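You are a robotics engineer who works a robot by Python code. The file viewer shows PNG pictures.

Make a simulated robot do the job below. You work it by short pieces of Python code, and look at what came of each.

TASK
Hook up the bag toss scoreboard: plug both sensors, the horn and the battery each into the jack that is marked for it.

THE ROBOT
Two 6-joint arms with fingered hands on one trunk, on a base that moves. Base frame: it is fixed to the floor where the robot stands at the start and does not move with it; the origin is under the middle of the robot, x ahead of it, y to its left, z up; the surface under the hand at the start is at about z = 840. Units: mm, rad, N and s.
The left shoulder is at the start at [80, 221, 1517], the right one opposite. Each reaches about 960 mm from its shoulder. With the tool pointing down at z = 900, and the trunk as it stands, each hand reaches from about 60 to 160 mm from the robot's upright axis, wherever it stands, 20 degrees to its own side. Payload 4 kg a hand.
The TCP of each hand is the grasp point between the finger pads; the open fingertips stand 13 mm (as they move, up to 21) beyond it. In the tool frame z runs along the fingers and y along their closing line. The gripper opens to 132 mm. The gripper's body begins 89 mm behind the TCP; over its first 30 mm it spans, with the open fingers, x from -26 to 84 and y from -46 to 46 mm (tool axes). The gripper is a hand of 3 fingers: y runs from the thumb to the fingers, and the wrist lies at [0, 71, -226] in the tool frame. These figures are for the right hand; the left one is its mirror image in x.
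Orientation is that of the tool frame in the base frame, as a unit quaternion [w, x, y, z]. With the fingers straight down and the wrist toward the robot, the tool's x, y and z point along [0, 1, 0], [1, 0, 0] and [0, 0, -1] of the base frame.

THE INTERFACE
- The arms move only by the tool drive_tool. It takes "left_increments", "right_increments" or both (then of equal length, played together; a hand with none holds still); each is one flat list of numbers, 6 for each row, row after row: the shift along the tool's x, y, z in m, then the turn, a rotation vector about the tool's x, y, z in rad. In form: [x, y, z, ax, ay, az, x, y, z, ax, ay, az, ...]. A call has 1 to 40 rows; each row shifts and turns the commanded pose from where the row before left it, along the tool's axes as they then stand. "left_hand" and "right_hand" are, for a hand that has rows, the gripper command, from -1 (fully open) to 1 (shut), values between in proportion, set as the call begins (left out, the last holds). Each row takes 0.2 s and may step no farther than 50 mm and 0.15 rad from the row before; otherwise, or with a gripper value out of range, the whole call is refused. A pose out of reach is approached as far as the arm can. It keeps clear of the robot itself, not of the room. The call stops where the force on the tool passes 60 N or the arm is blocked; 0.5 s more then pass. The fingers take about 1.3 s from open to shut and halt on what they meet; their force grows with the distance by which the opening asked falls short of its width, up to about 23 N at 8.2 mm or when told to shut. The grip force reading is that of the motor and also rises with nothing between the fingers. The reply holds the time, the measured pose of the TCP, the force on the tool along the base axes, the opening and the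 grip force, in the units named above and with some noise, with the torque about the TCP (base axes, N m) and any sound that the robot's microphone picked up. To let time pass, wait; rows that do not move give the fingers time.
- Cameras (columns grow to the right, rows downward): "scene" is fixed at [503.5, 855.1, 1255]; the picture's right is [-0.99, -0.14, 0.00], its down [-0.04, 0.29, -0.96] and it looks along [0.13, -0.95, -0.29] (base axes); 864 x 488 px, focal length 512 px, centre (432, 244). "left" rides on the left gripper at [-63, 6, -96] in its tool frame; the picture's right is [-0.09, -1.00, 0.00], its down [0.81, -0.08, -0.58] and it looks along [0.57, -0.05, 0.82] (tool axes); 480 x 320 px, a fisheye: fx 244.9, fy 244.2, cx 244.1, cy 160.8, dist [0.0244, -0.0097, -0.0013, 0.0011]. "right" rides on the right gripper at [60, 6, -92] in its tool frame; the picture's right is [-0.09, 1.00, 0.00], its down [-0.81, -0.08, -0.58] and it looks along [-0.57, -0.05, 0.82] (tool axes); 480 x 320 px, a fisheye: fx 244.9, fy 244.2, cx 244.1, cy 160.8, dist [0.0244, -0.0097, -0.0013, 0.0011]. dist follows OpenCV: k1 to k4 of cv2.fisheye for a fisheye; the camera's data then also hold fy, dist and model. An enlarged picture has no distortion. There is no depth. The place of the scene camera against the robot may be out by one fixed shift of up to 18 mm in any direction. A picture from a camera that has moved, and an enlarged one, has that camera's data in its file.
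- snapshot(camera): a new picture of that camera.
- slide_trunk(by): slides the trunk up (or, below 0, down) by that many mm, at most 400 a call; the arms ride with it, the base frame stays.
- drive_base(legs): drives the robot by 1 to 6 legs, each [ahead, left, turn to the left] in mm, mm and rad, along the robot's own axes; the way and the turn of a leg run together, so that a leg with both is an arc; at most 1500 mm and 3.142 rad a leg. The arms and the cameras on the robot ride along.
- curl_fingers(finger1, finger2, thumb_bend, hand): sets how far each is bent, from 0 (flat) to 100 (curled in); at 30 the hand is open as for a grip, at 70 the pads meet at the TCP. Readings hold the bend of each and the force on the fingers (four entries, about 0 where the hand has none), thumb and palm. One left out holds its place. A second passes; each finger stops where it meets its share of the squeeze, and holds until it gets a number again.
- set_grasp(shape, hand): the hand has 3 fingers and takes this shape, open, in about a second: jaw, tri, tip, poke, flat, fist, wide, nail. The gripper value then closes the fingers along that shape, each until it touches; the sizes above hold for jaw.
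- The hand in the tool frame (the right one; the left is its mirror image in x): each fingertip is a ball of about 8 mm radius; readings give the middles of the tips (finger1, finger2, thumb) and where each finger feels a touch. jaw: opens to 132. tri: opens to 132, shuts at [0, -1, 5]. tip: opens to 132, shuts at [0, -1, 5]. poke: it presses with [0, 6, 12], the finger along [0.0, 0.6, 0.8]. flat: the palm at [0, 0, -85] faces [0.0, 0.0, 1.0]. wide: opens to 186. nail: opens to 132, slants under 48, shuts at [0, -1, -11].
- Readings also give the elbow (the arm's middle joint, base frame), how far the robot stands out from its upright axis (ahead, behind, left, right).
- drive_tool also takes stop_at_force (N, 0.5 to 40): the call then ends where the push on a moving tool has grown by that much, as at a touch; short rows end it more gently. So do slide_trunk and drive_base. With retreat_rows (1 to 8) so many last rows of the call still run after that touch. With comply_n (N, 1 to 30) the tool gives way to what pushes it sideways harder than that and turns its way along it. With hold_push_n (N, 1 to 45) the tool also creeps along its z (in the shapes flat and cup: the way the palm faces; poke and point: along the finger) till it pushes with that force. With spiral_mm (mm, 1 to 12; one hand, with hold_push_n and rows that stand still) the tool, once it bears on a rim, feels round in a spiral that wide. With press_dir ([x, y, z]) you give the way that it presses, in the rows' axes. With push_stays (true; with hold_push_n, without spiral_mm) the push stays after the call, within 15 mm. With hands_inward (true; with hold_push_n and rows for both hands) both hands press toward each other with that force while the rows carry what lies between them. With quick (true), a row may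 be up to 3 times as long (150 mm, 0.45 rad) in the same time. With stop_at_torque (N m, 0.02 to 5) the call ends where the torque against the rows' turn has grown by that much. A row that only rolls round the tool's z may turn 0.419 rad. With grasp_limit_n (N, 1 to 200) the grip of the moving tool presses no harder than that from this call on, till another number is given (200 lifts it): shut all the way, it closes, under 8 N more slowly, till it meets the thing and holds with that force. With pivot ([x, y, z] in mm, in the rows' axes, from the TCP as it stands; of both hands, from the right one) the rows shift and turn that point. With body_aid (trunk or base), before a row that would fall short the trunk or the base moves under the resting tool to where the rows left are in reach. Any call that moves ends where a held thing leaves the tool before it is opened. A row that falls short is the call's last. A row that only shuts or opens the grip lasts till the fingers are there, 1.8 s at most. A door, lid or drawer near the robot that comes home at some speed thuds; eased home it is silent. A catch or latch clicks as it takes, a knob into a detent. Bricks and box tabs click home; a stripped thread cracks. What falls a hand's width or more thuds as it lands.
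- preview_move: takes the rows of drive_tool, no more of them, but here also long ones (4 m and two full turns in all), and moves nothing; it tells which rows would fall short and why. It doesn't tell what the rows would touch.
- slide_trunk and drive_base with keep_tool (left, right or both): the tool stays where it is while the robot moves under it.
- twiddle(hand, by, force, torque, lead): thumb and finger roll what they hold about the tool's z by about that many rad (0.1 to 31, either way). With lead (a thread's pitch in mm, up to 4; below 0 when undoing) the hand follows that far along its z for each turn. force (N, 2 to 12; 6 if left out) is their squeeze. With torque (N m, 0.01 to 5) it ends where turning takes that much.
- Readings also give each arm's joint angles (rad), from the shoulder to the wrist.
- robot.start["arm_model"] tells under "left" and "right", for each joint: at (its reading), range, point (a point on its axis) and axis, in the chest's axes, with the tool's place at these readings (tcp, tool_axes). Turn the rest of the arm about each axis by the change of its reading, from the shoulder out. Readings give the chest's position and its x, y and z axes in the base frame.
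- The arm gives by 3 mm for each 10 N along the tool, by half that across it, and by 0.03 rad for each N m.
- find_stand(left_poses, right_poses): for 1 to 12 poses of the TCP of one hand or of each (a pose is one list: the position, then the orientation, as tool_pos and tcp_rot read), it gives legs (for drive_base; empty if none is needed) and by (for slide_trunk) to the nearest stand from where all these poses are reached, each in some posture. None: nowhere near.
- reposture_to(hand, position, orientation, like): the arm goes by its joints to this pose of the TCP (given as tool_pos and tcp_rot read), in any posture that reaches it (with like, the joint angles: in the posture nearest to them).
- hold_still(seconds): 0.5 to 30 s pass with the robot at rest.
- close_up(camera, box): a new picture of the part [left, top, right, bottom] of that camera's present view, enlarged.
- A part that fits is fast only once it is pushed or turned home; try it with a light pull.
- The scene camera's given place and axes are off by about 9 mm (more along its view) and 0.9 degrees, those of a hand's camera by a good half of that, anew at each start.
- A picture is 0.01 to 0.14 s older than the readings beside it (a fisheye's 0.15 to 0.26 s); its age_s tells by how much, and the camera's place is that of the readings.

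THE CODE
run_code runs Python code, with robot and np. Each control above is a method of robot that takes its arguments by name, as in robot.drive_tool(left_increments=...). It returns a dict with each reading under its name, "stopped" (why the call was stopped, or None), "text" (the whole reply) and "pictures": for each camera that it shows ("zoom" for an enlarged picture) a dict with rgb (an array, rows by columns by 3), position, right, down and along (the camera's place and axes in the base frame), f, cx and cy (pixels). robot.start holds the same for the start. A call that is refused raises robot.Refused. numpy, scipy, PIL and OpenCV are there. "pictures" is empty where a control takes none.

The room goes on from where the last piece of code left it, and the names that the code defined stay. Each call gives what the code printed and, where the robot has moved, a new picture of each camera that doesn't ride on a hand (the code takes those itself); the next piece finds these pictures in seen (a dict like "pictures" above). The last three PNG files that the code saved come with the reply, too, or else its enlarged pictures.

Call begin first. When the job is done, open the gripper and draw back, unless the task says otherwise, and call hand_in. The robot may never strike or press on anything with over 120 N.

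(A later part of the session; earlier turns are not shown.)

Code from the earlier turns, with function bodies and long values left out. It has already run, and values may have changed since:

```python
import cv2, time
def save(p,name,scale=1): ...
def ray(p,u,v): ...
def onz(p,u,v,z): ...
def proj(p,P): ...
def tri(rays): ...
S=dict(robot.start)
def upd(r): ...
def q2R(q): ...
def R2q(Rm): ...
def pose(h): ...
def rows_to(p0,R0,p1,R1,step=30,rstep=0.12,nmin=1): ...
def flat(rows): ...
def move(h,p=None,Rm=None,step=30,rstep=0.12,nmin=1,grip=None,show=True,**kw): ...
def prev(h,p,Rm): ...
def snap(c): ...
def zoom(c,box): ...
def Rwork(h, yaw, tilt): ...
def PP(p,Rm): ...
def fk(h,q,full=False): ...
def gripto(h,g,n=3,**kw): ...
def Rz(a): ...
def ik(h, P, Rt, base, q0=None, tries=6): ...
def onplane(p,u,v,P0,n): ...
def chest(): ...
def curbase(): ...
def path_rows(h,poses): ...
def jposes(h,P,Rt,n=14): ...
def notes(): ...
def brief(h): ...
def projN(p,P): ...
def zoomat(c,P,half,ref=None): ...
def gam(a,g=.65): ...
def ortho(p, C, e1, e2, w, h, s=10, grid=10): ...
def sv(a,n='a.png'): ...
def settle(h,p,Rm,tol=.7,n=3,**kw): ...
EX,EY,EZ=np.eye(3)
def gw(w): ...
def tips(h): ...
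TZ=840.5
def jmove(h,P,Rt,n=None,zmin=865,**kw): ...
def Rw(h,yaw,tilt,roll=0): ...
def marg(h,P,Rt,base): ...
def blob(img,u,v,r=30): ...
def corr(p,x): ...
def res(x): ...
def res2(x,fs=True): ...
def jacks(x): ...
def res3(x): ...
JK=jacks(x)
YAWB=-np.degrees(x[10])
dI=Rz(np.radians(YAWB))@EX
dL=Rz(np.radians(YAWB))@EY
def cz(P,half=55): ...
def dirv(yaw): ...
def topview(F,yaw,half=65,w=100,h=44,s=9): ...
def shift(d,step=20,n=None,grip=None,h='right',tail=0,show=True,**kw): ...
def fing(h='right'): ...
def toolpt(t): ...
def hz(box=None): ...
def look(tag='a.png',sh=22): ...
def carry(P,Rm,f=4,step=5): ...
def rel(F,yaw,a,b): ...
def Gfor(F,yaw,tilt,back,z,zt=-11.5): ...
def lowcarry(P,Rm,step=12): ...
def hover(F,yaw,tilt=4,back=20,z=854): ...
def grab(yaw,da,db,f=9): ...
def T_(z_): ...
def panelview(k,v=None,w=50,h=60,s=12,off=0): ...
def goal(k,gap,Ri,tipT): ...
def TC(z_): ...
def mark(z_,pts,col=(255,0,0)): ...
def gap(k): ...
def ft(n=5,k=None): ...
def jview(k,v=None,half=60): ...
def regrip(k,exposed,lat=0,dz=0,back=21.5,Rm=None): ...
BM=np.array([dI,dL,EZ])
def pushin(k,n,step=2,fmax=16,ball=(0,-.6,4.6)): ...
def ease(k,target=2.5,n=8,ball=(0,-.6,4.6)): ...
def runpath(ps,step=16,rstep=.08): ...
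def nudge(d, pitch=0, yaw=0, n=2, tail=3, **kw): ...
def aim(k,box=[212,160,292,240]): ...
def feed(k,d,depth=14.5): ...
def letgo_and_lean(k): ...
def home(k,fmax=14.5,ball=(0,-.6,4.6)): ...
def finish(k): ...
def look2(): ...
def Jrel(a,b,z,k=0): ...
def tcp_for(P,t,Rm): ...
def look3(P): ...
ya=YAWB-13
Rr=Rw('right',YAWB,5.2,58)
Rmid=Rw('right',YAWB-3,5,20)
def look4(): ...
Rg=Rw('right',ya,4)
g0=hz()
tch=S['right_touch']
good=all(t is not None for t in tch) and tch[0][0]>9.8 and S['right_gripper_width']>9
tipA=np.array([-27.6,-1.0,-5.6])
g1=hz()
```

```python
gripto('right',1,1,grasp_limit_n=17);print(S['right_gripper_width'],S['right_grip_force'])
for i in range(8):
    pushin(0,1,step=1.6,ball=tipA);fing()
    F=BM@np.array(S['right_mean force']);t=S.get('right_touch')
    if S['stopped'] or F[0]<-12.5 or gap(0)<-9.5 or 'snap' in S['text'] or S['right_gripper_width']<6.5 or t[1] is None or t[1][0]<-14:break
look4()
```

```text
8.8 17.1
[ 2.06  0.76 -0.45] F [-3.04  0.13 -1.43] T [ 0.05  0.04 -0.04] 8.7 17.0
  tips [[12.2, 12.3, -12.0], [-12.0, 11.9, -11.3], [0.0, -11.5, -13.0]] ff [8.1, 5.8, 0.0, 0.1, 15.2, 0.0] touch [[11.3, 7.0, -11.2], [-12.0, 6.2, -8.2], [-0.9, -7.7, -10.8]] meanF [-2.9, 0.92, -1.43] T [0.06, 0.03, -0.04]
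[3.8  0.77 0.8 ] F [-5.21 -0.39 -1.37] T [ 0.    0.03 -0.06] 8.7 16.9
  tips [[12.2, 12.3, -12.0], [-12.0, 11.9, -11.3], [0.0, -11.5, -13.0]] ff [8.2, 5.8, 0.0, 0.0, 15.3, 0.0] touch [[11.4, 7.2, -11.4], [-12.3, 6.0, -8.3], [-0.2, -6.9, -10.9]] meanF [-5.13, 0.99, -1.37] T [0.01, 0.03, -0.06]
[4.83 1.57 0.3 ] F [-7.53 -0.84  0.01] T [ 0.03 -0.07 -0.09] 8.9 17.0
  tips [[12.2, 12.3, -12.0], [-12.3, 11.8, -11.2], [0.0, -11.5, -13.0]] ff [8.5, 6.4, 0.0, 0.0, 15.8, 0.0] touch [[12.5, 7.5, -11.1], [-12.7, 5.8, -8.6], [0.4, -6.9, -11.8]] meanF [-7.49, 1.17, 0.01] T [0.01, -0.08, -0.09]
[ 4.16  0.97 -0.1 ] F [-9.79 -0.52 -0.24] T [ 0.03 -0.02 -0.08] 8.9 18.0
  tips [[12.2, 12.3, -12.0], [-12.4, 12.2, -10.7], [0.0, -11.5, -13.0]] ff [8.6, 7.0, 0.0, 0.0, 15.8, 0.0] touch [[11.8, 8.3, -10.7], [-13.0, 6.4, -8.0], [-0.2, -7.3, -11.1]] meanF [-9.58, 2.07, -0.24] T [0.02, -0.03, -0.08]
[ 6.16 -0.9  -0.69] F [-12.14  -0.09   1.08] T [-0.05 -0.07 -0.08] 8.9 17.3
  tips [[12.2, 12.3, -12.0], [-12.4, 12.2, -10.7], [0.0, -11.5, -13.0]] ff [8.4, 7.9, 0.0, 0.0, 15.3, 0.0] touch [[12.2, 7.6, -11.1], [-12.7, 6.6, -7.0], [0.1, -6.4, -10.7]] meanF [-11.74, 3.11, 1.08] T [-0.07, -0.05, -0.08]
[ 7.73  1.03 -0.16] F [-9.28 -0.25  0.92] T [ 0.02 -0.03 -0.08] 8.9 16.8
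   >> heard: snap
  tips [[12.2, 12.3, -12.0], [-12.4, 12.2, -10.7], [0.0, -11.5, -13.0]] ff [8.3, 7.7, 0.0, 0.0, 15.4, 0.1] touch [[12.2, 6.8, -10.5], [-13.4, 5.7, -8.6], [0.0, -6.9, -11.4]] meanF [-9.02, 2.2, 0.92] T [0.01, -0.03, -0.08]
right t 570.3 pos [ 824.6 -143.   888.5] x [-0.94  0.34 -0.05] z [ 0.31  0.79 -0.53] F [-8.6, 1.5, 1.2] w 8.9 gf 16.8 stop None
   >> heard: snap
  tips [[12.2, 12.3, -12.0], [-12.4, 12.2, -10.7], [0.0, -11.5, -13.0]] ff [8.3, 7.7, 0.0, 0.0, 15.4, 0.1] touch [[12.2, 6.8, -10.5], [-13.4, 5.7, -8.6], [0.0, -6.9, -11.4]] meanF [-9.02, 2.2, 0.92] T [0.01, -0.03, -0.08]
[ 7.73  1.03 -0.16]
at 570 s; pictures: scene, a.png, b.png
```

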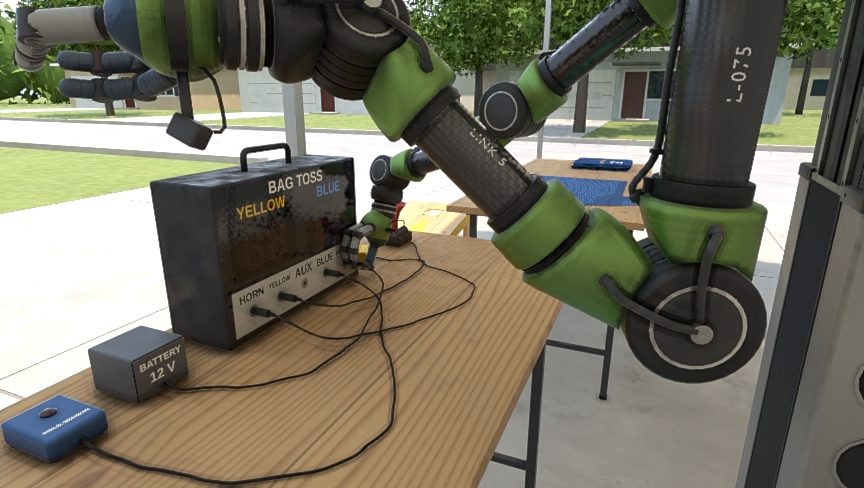

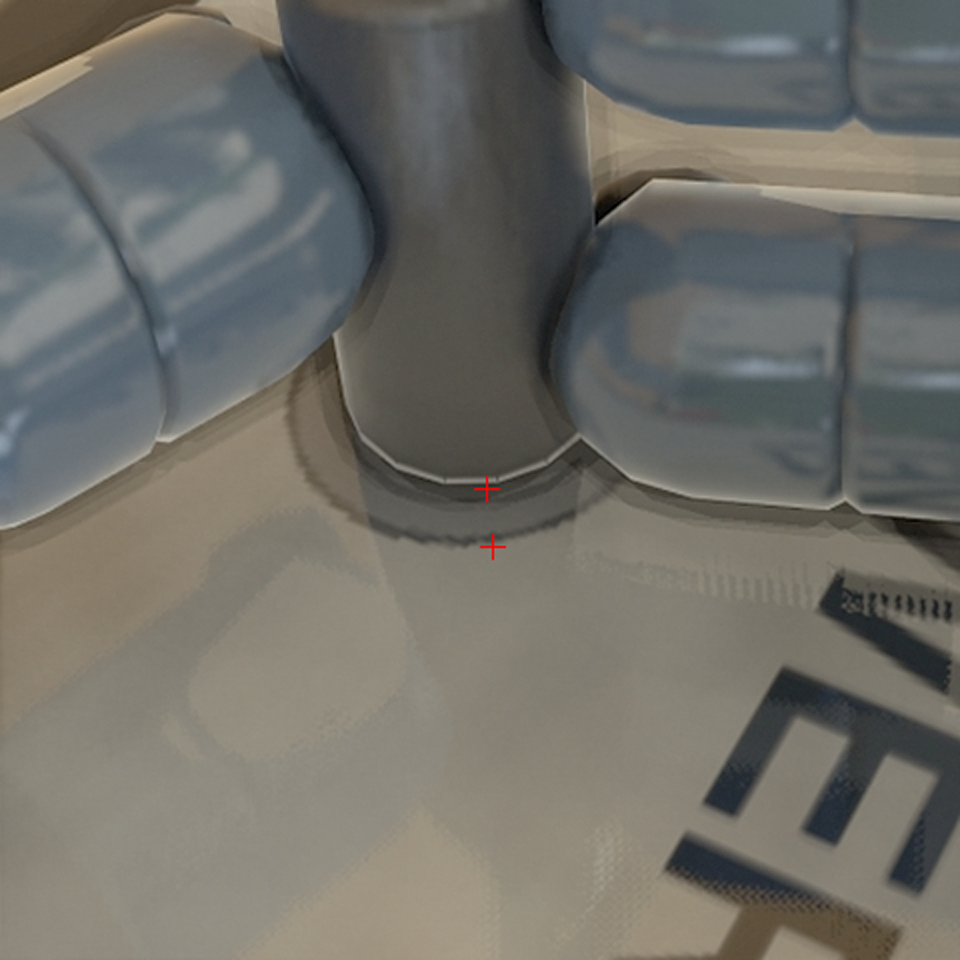

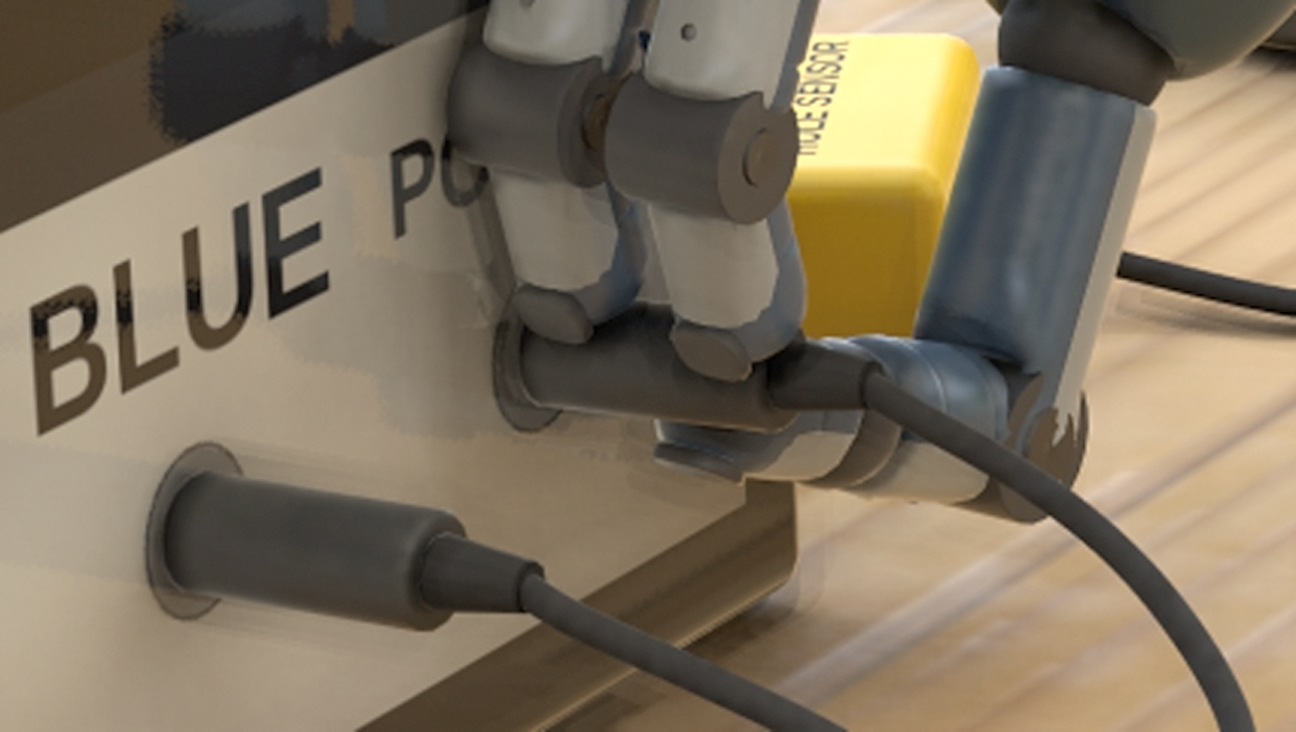

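```python
for i in range(4):
    pushin(0,1,step=1.0,ball=tipA);fing()
    F=BM@np.array(S['right_mean force']);t=S.get('right_touch')
    if S['stopped'] or F[0]<-14 or S['right_gripper_width']<6.5 or t[1] is None or t[1][0]<-15 or t[1][1]>10:break
look4()
```

```text
[ 8.22  0.99 -0.15] F [-10.34  -0.69   1.44] T [ 0.02 -0.12 -0.1 ] 8.9 17.2
  tips [[12.2, 12.3, -12.0], [-12.4, 12.2, -10.7], [0.0, -12.2, -13.7]] ff [7.8, 9.0, 0.1, 0.0, 14.9, 0.0] touch [[12.0, 6.6, -10.9], [-14.5, 7.3, -8.3], [0.4, -6.8, -11.1]] meanF [-10.16, 2.05, 1.44] T [-0.01, -0.12, -0.1]
[ 9.27  1.47 -0.49] F [-13.29  -0.08   1.58] T [-0.   -0.18 -0.08] 8.9 17.1
  tips [[12.2, 12.3, -12.0], [-12.4, 12.2, -10.7], [0.0, -12.2, -13.7]] ff [7.7, 11.7, 0.1, 0.1, 14.6, 0.0] touch [[12.1, 7.1, -10.5], [-14.5, 7.8, -8.2], [-0.1, -6.1, -10.7]] meanF [-12.84, 3.42, 1.58] T [-0.05, -0.17, -0.08]
[ 9.25  1.4  -0.47] F [-13.81   0.2    1.43] T [-0.04 -0.21 -0.06] 8.9 16.9
  tips [[12.2, 12.3, -12.0], [-12.4, 12.2, -10.7], [0.0, -12.2, -13.7]] ff [7.6, 11.9, 0.0, 0.1, 14.4, 0.0] touch [[12.5, 7.6, -10.8], [-14.3, 8.0, -8.1], [-0.4, -7.7, -11.3]] meanF [-13.27, 3.82, 1.43] T [-0.09, -0.19, -0.06]
[ 9.64  1.5  -0.77] F [-18.22   0.06   2.09] T [ 0.03 -0.31 -0.14] 9.3 17.6
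  tips [[12.2, 12.3, -12.0], [-12.4, 12.2, -10.7], [0.5, -12.0, -12.7]] ff [7.8, 14.3, 0.0, 0.1, 14.4, 0.0] touch [[11.7, 7.1, -11.4], [-13.1, 8.6, -7.7], [-0.7, -6.4, -10.5]] meanF [-17.56, 4.85, 2.09] T [-0.05, -0.31, -0.14]
right t 575.1 pos [ 826.6 -143.   887.8] x [-0.94  0.34 -0.05] z [ 0.31  0.79 -0.52] F [-17.9, 5.2, 1.6] w 9.3 gf 17.6 stop None
  tips [[12.2, 12.3, -12.0], [-12.4, 12.2, -10.7], [0.5, -12.0, -12.7]] ff [7.8, 14.3, 0.0, 0.1, 14.4, 0.0] touch [[11.7, 7.1, -11.4], [-13.1, 8.6, -7.7], [-0.7, -6.4, -10.5]] meanF [-17.56, 4.85, 2.09] T [-0.05, -0.31, -0.14]
[ 9.64  1.5  -0.77]
at 575 s; pictures: scene, a.png, b.png
```

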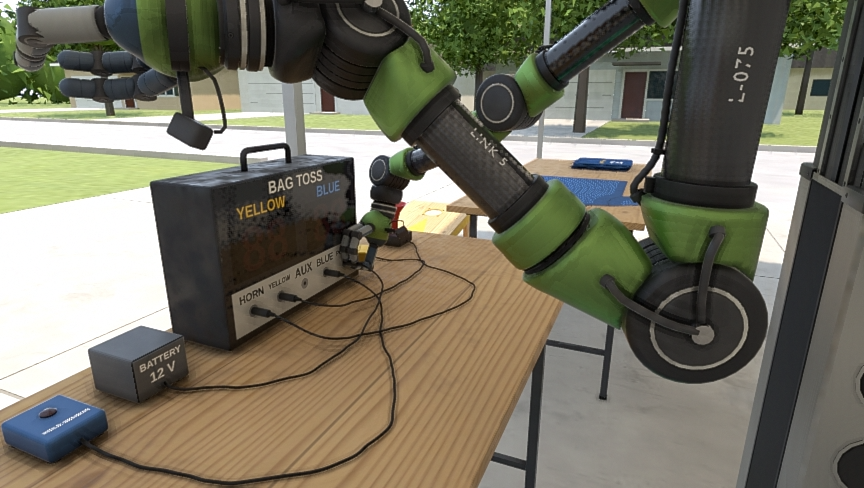

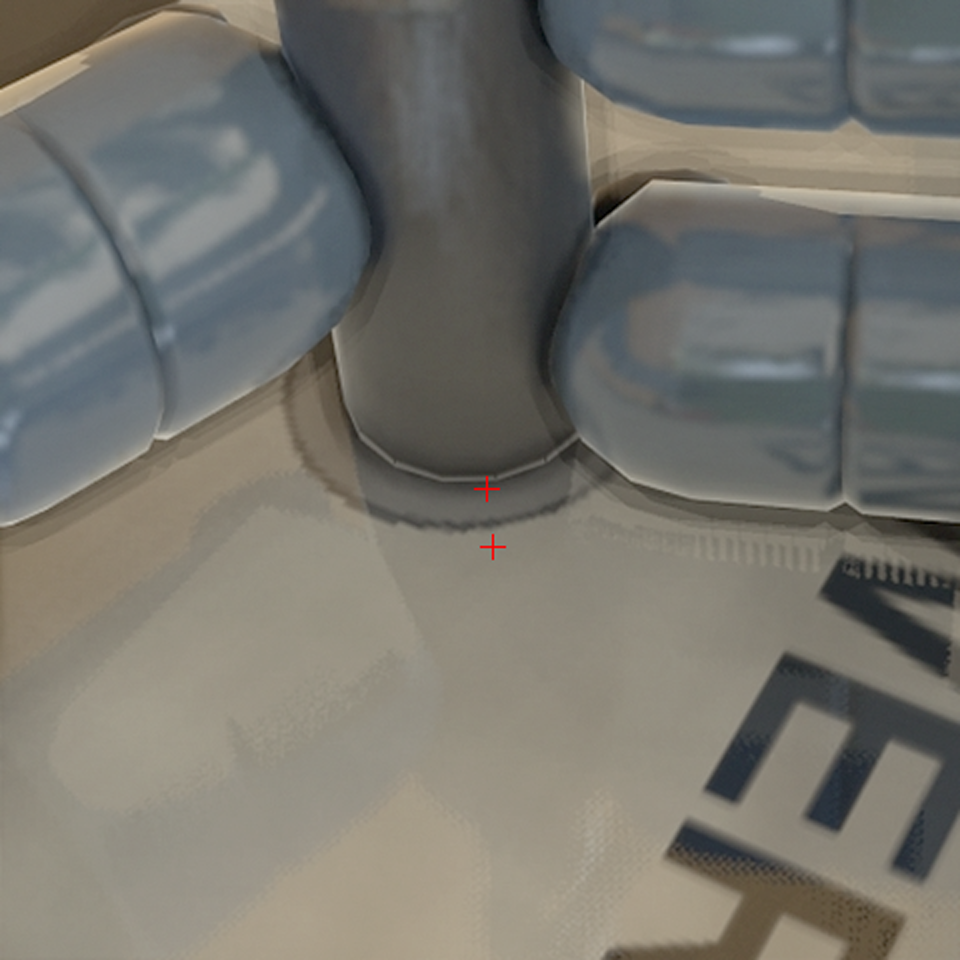

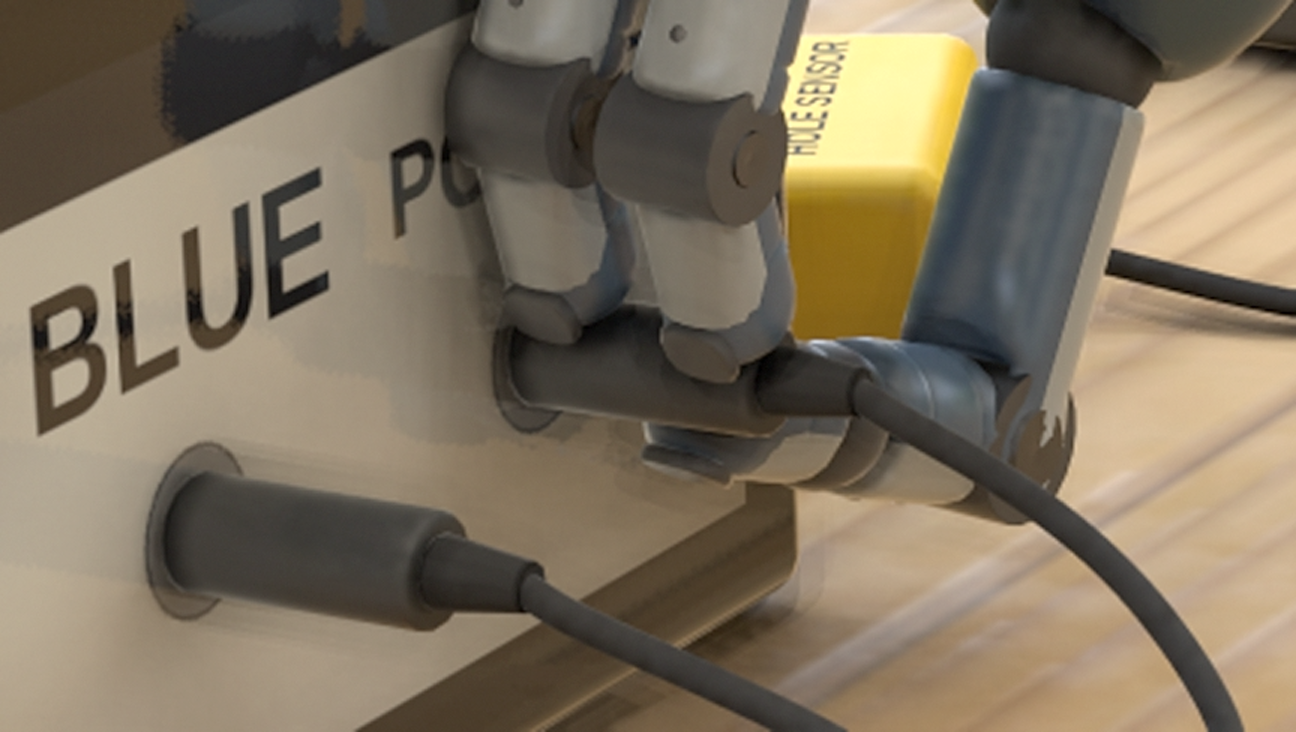

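```python
ease(0,ball=tipA)
shift(dI*.8,n=1,show=False)
gripto('right',gw(27),5);fing()
shift(-dI*4,n=2,show=False)
shift(-pose('right')[1][:,2]*32-dI*6+EZ*3,step=4,stop_at_force=3)
shift(EZ*45-dI*35,step=10)
r=runpath([([690,-200,1000],Rw('right',YAWB,20,15))],step=20,rstep=.1)
s_=zoom('scene',[235,245,375,335]);sv(cv2.resize(gam(s_['rgb'],.8),None,fx=1.6,fy=1.6,interpolation=cv2.INTER_CUBIC))
```

```text
ease [ 9.46  1.76 -0.59] [-13.31  -0.52  -0.81]
ease [ 9.17  1.64 -0.52] [-6.96  0.21 -2.49]
ease [10.11  0.43 -0.33] [-2.48 -0.34 -4.22]
ease [9.77 0.09 0.55] [-0.49 -0.09 -5.6 ]
ease [9.62 0.26 0.55] [ 1.66 -1.45 -4.48]
  tips [[13.0, 21.1, -10.8], [-12.0, 21.3, -10.0], [-0.1, -22.5, -11.3]] ff [0.0, 0.1, 0.0, 0.1, 0.1, 0.0] touch None meanF [0.43, -0.2, -0.79] T [-0.02, -0.01, 0.01]
right t 585.7 pos [ 806.8 -166.8  910.5] x [-0.94  0.34 -0.05] z [ 0.32  0.79 -0.52] F [0.2, 0.5, 0.1] w 27.5 gf 0.1 stop None
right t 587.5 pos [ 771.7 -157.8  955.1] x [-0.94  0.34 -0.05] z [ 0.32  0.79 -0.52] F [-0.2, 0.2, 0.2] w 27.5 gf 0.0 stop None
right t 590.2 pos [ 692.3 -199.9  998.3] x [-0.89  0.33 -0.33] z [ 0.39  0.15 -0.91] F [-0.3, -0.7, -0.2] w 27.5 gf 0.1 stop None
at 590 s; pictures: scene, a.png
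```

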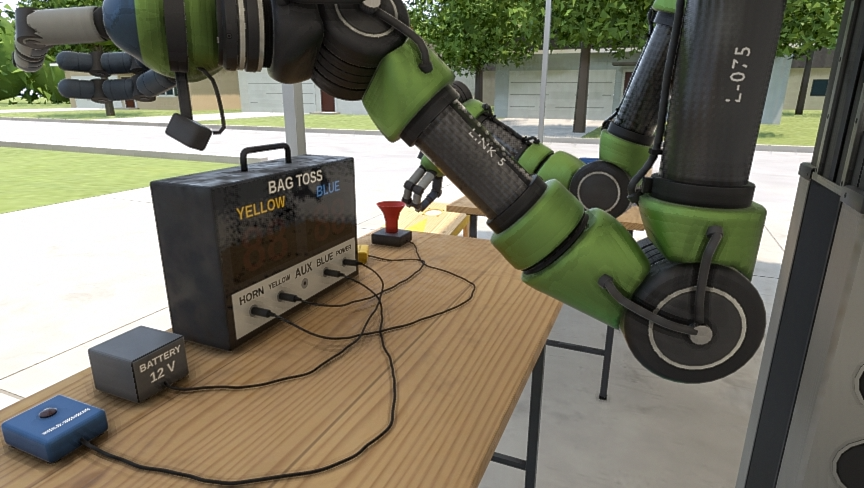

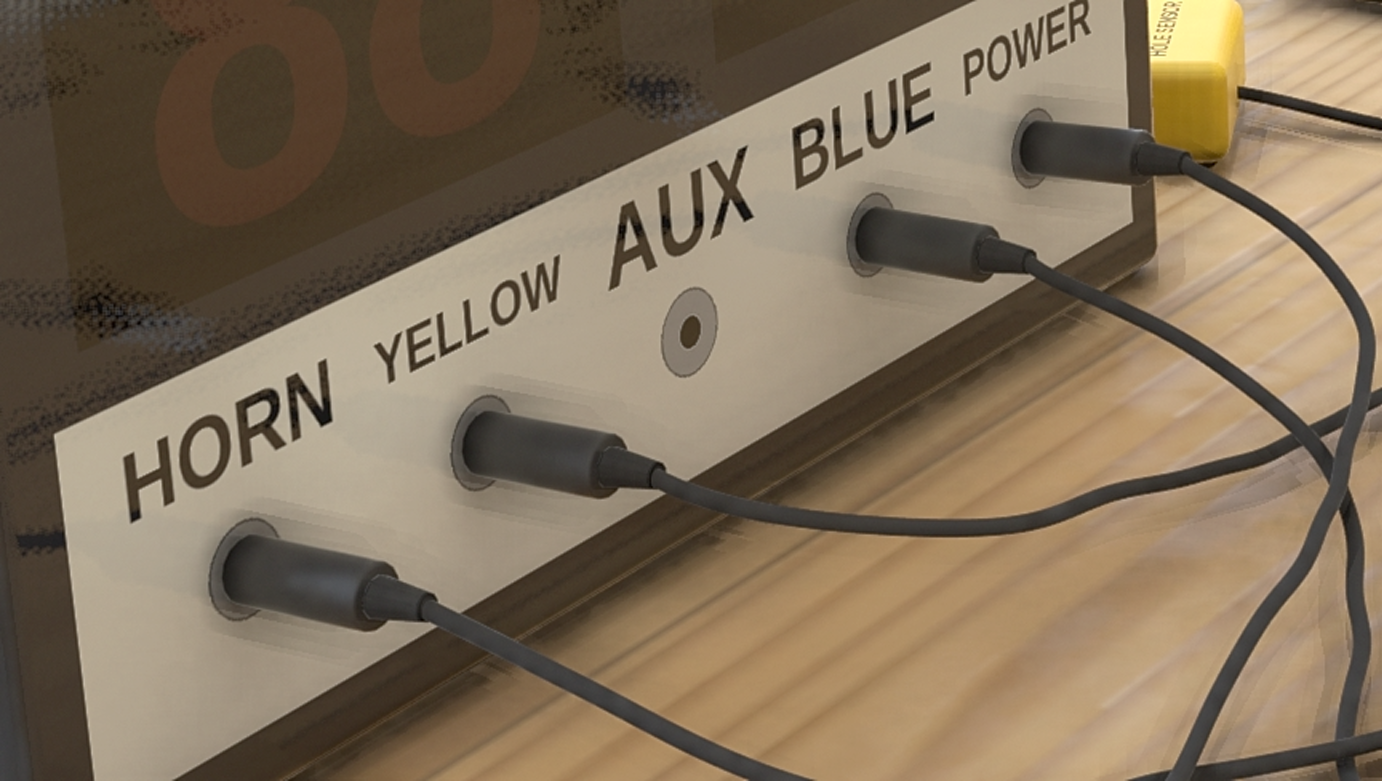

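```python
upd(robot.set_grasp(shape='jaw',hand='right'));gripto('right',-1,3,grasp_limit_n=200)
sc=snap('scene');H=onz(sc,423,261,TZ+4)+[5,5,0];print(H)
move('right',[H[0]-15,H[1],925],Rw('right',YAWB,10))
upd(robot.hold_still(seconds=.6))
v=cz(H,110);sv(ortho(v,H,-dL,dI,220,180,4,grid=0),'c.png')
move('right',[600,-260,1030],Rw('right',YAWB,25));gripto('left',-1,7)
upd(robot.hold_still(seconds=5));brief('right');brief('left')
sc=snap('scene');s0=robot.start['pictures']['scene']
sv(cv2.resize(cv2.addWeighted(np.asarray(sc['rgb']),.5,np.asarray(s0['rgb']),.5,0)[130:488,0:500],None,fx=2.6,fy=2.6,interpolation=cv2.INTER_CUBIC),'b.png')
s_=zoom('scene',[235,245,375,335]);sv(cv2.resize(gam(s_['rgb'],.8),None,fx=1.4,fy=1.4,interpolation=cv2.INTER_CUBIC))
```

```text
[ 694.14 -313.68  844.5 ]
right t 593.5 pos [ 678.7 -312.   923.5] x [-0.95  0.26 -0.18] z [ 0.17 -0.05 -0.98] F [1.1, 1.0, 0.0] w 131.8 gf 0.1 stop None
right t 595.9 pos [ 597.8 -262.7 1031.6] x [-0.87  0.24 -0.42] z [ 0.41 -0.11 -0.91] F [-0.8, -0.6, 0.1] w 131.8 gf 0.1 stop None
right t 603.5 pos [ 597.3 -262.6 1031.5] x [-0.87  0.24 -0.42] z [ 0.41 -0.12 -0.91] F [0.4, 0.3, 0.4] w 131.8 gf 0.1 stop None
left t 603.5 pos [ 860.9  478.8 1265.1] x [ 0.15 -0.33  0.93] z [ 0.98 -0.08 -0.19] F [0.3, -0.2, 0.8] w 131.4 gf 0.1 stop None
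at 604 s; pictures: scene, c.png, b.png, a.png
```

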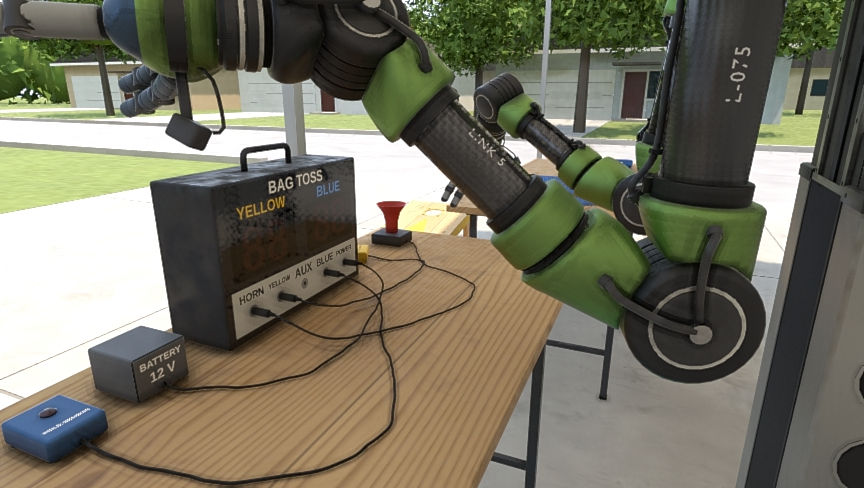

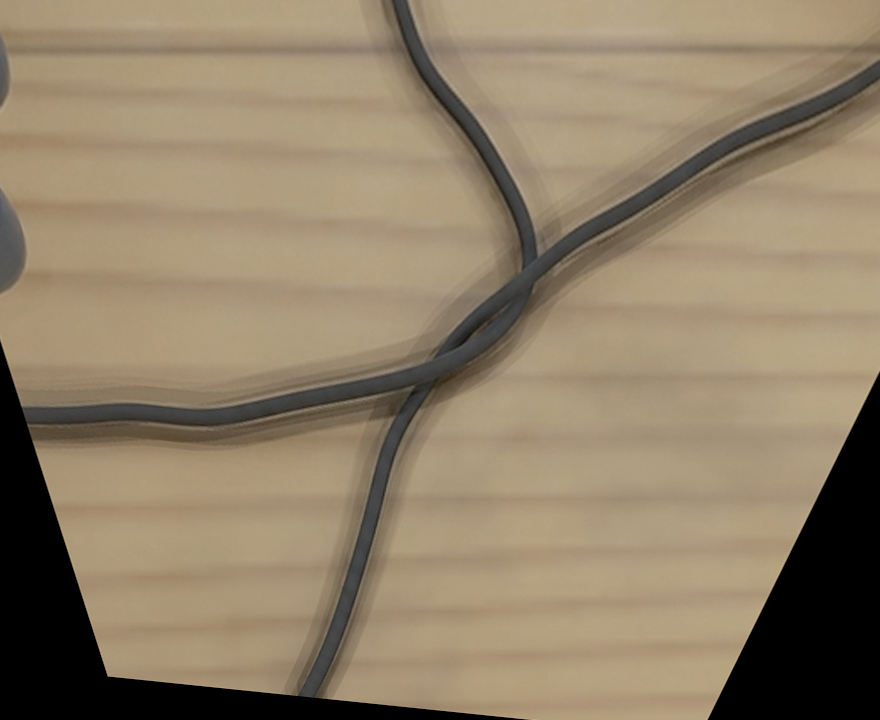

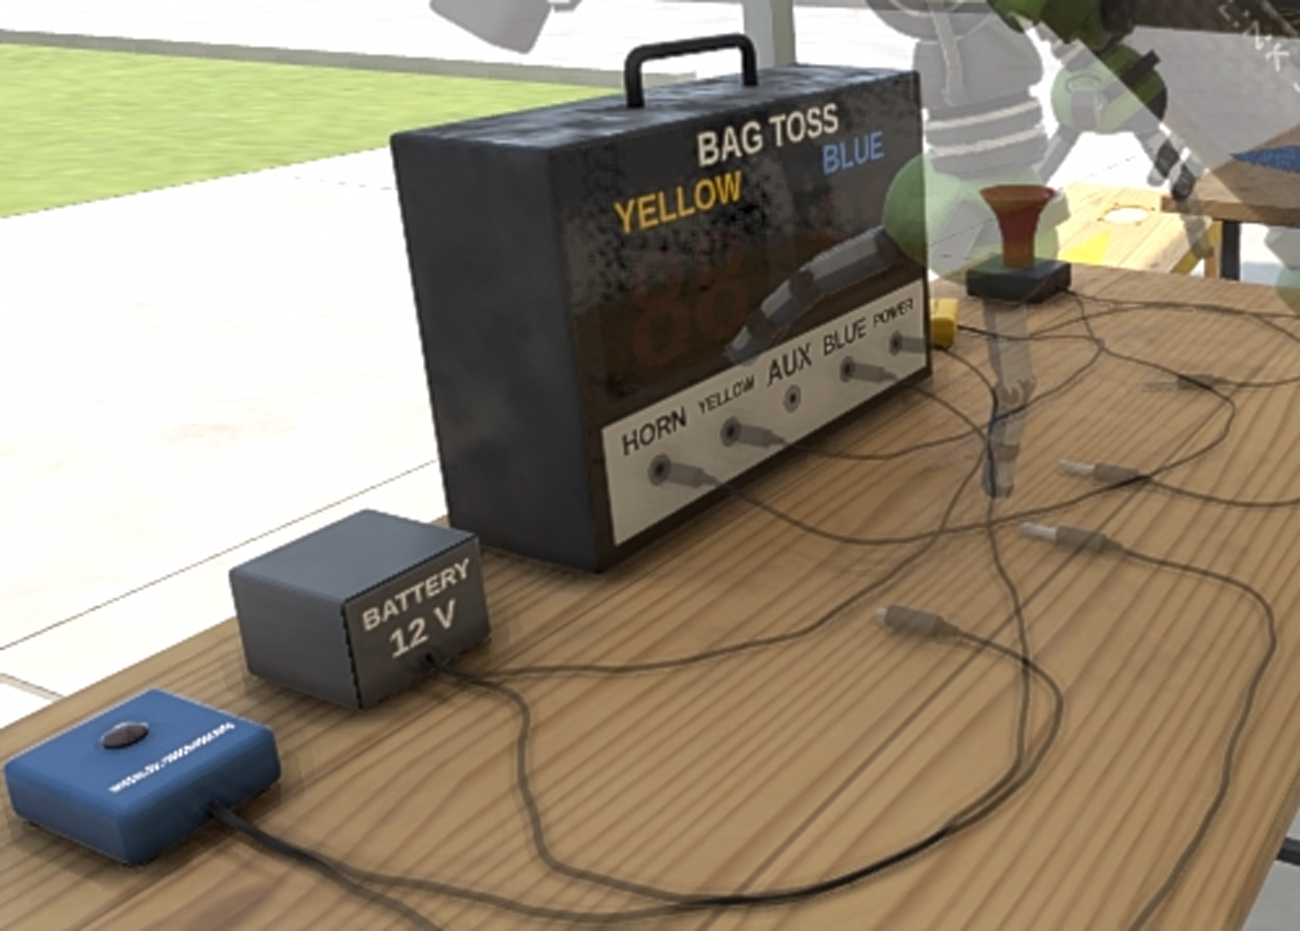

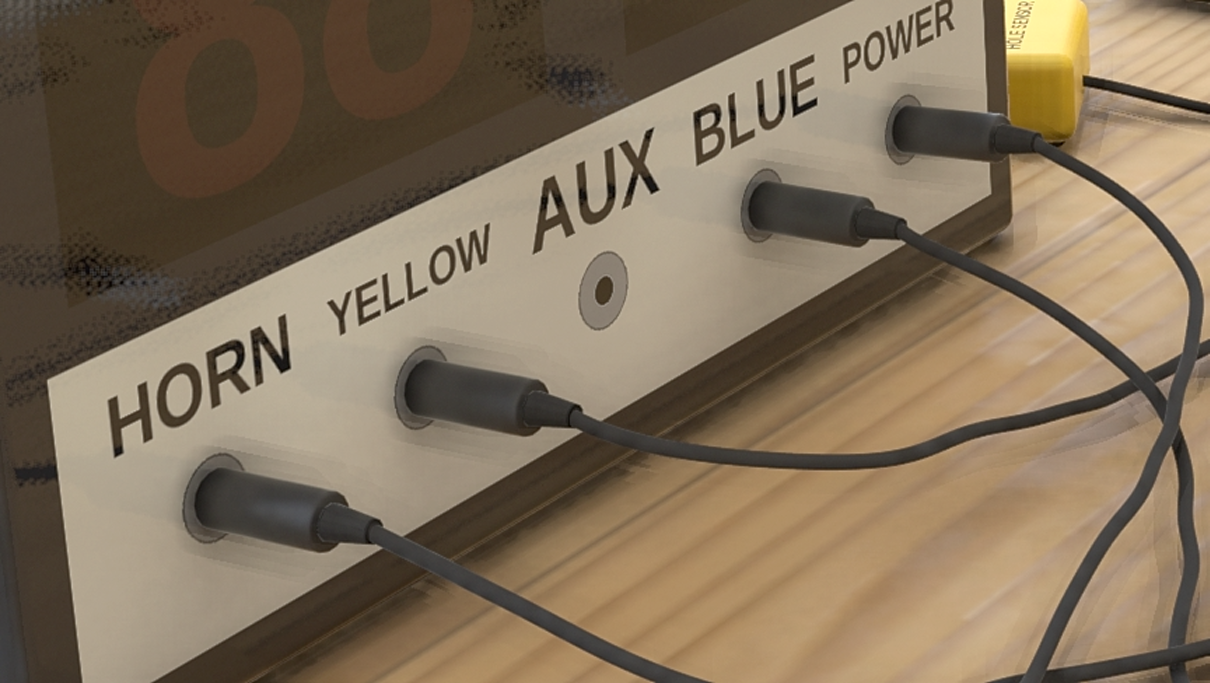

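Request:
hand_in()

```text
Handed in.
```

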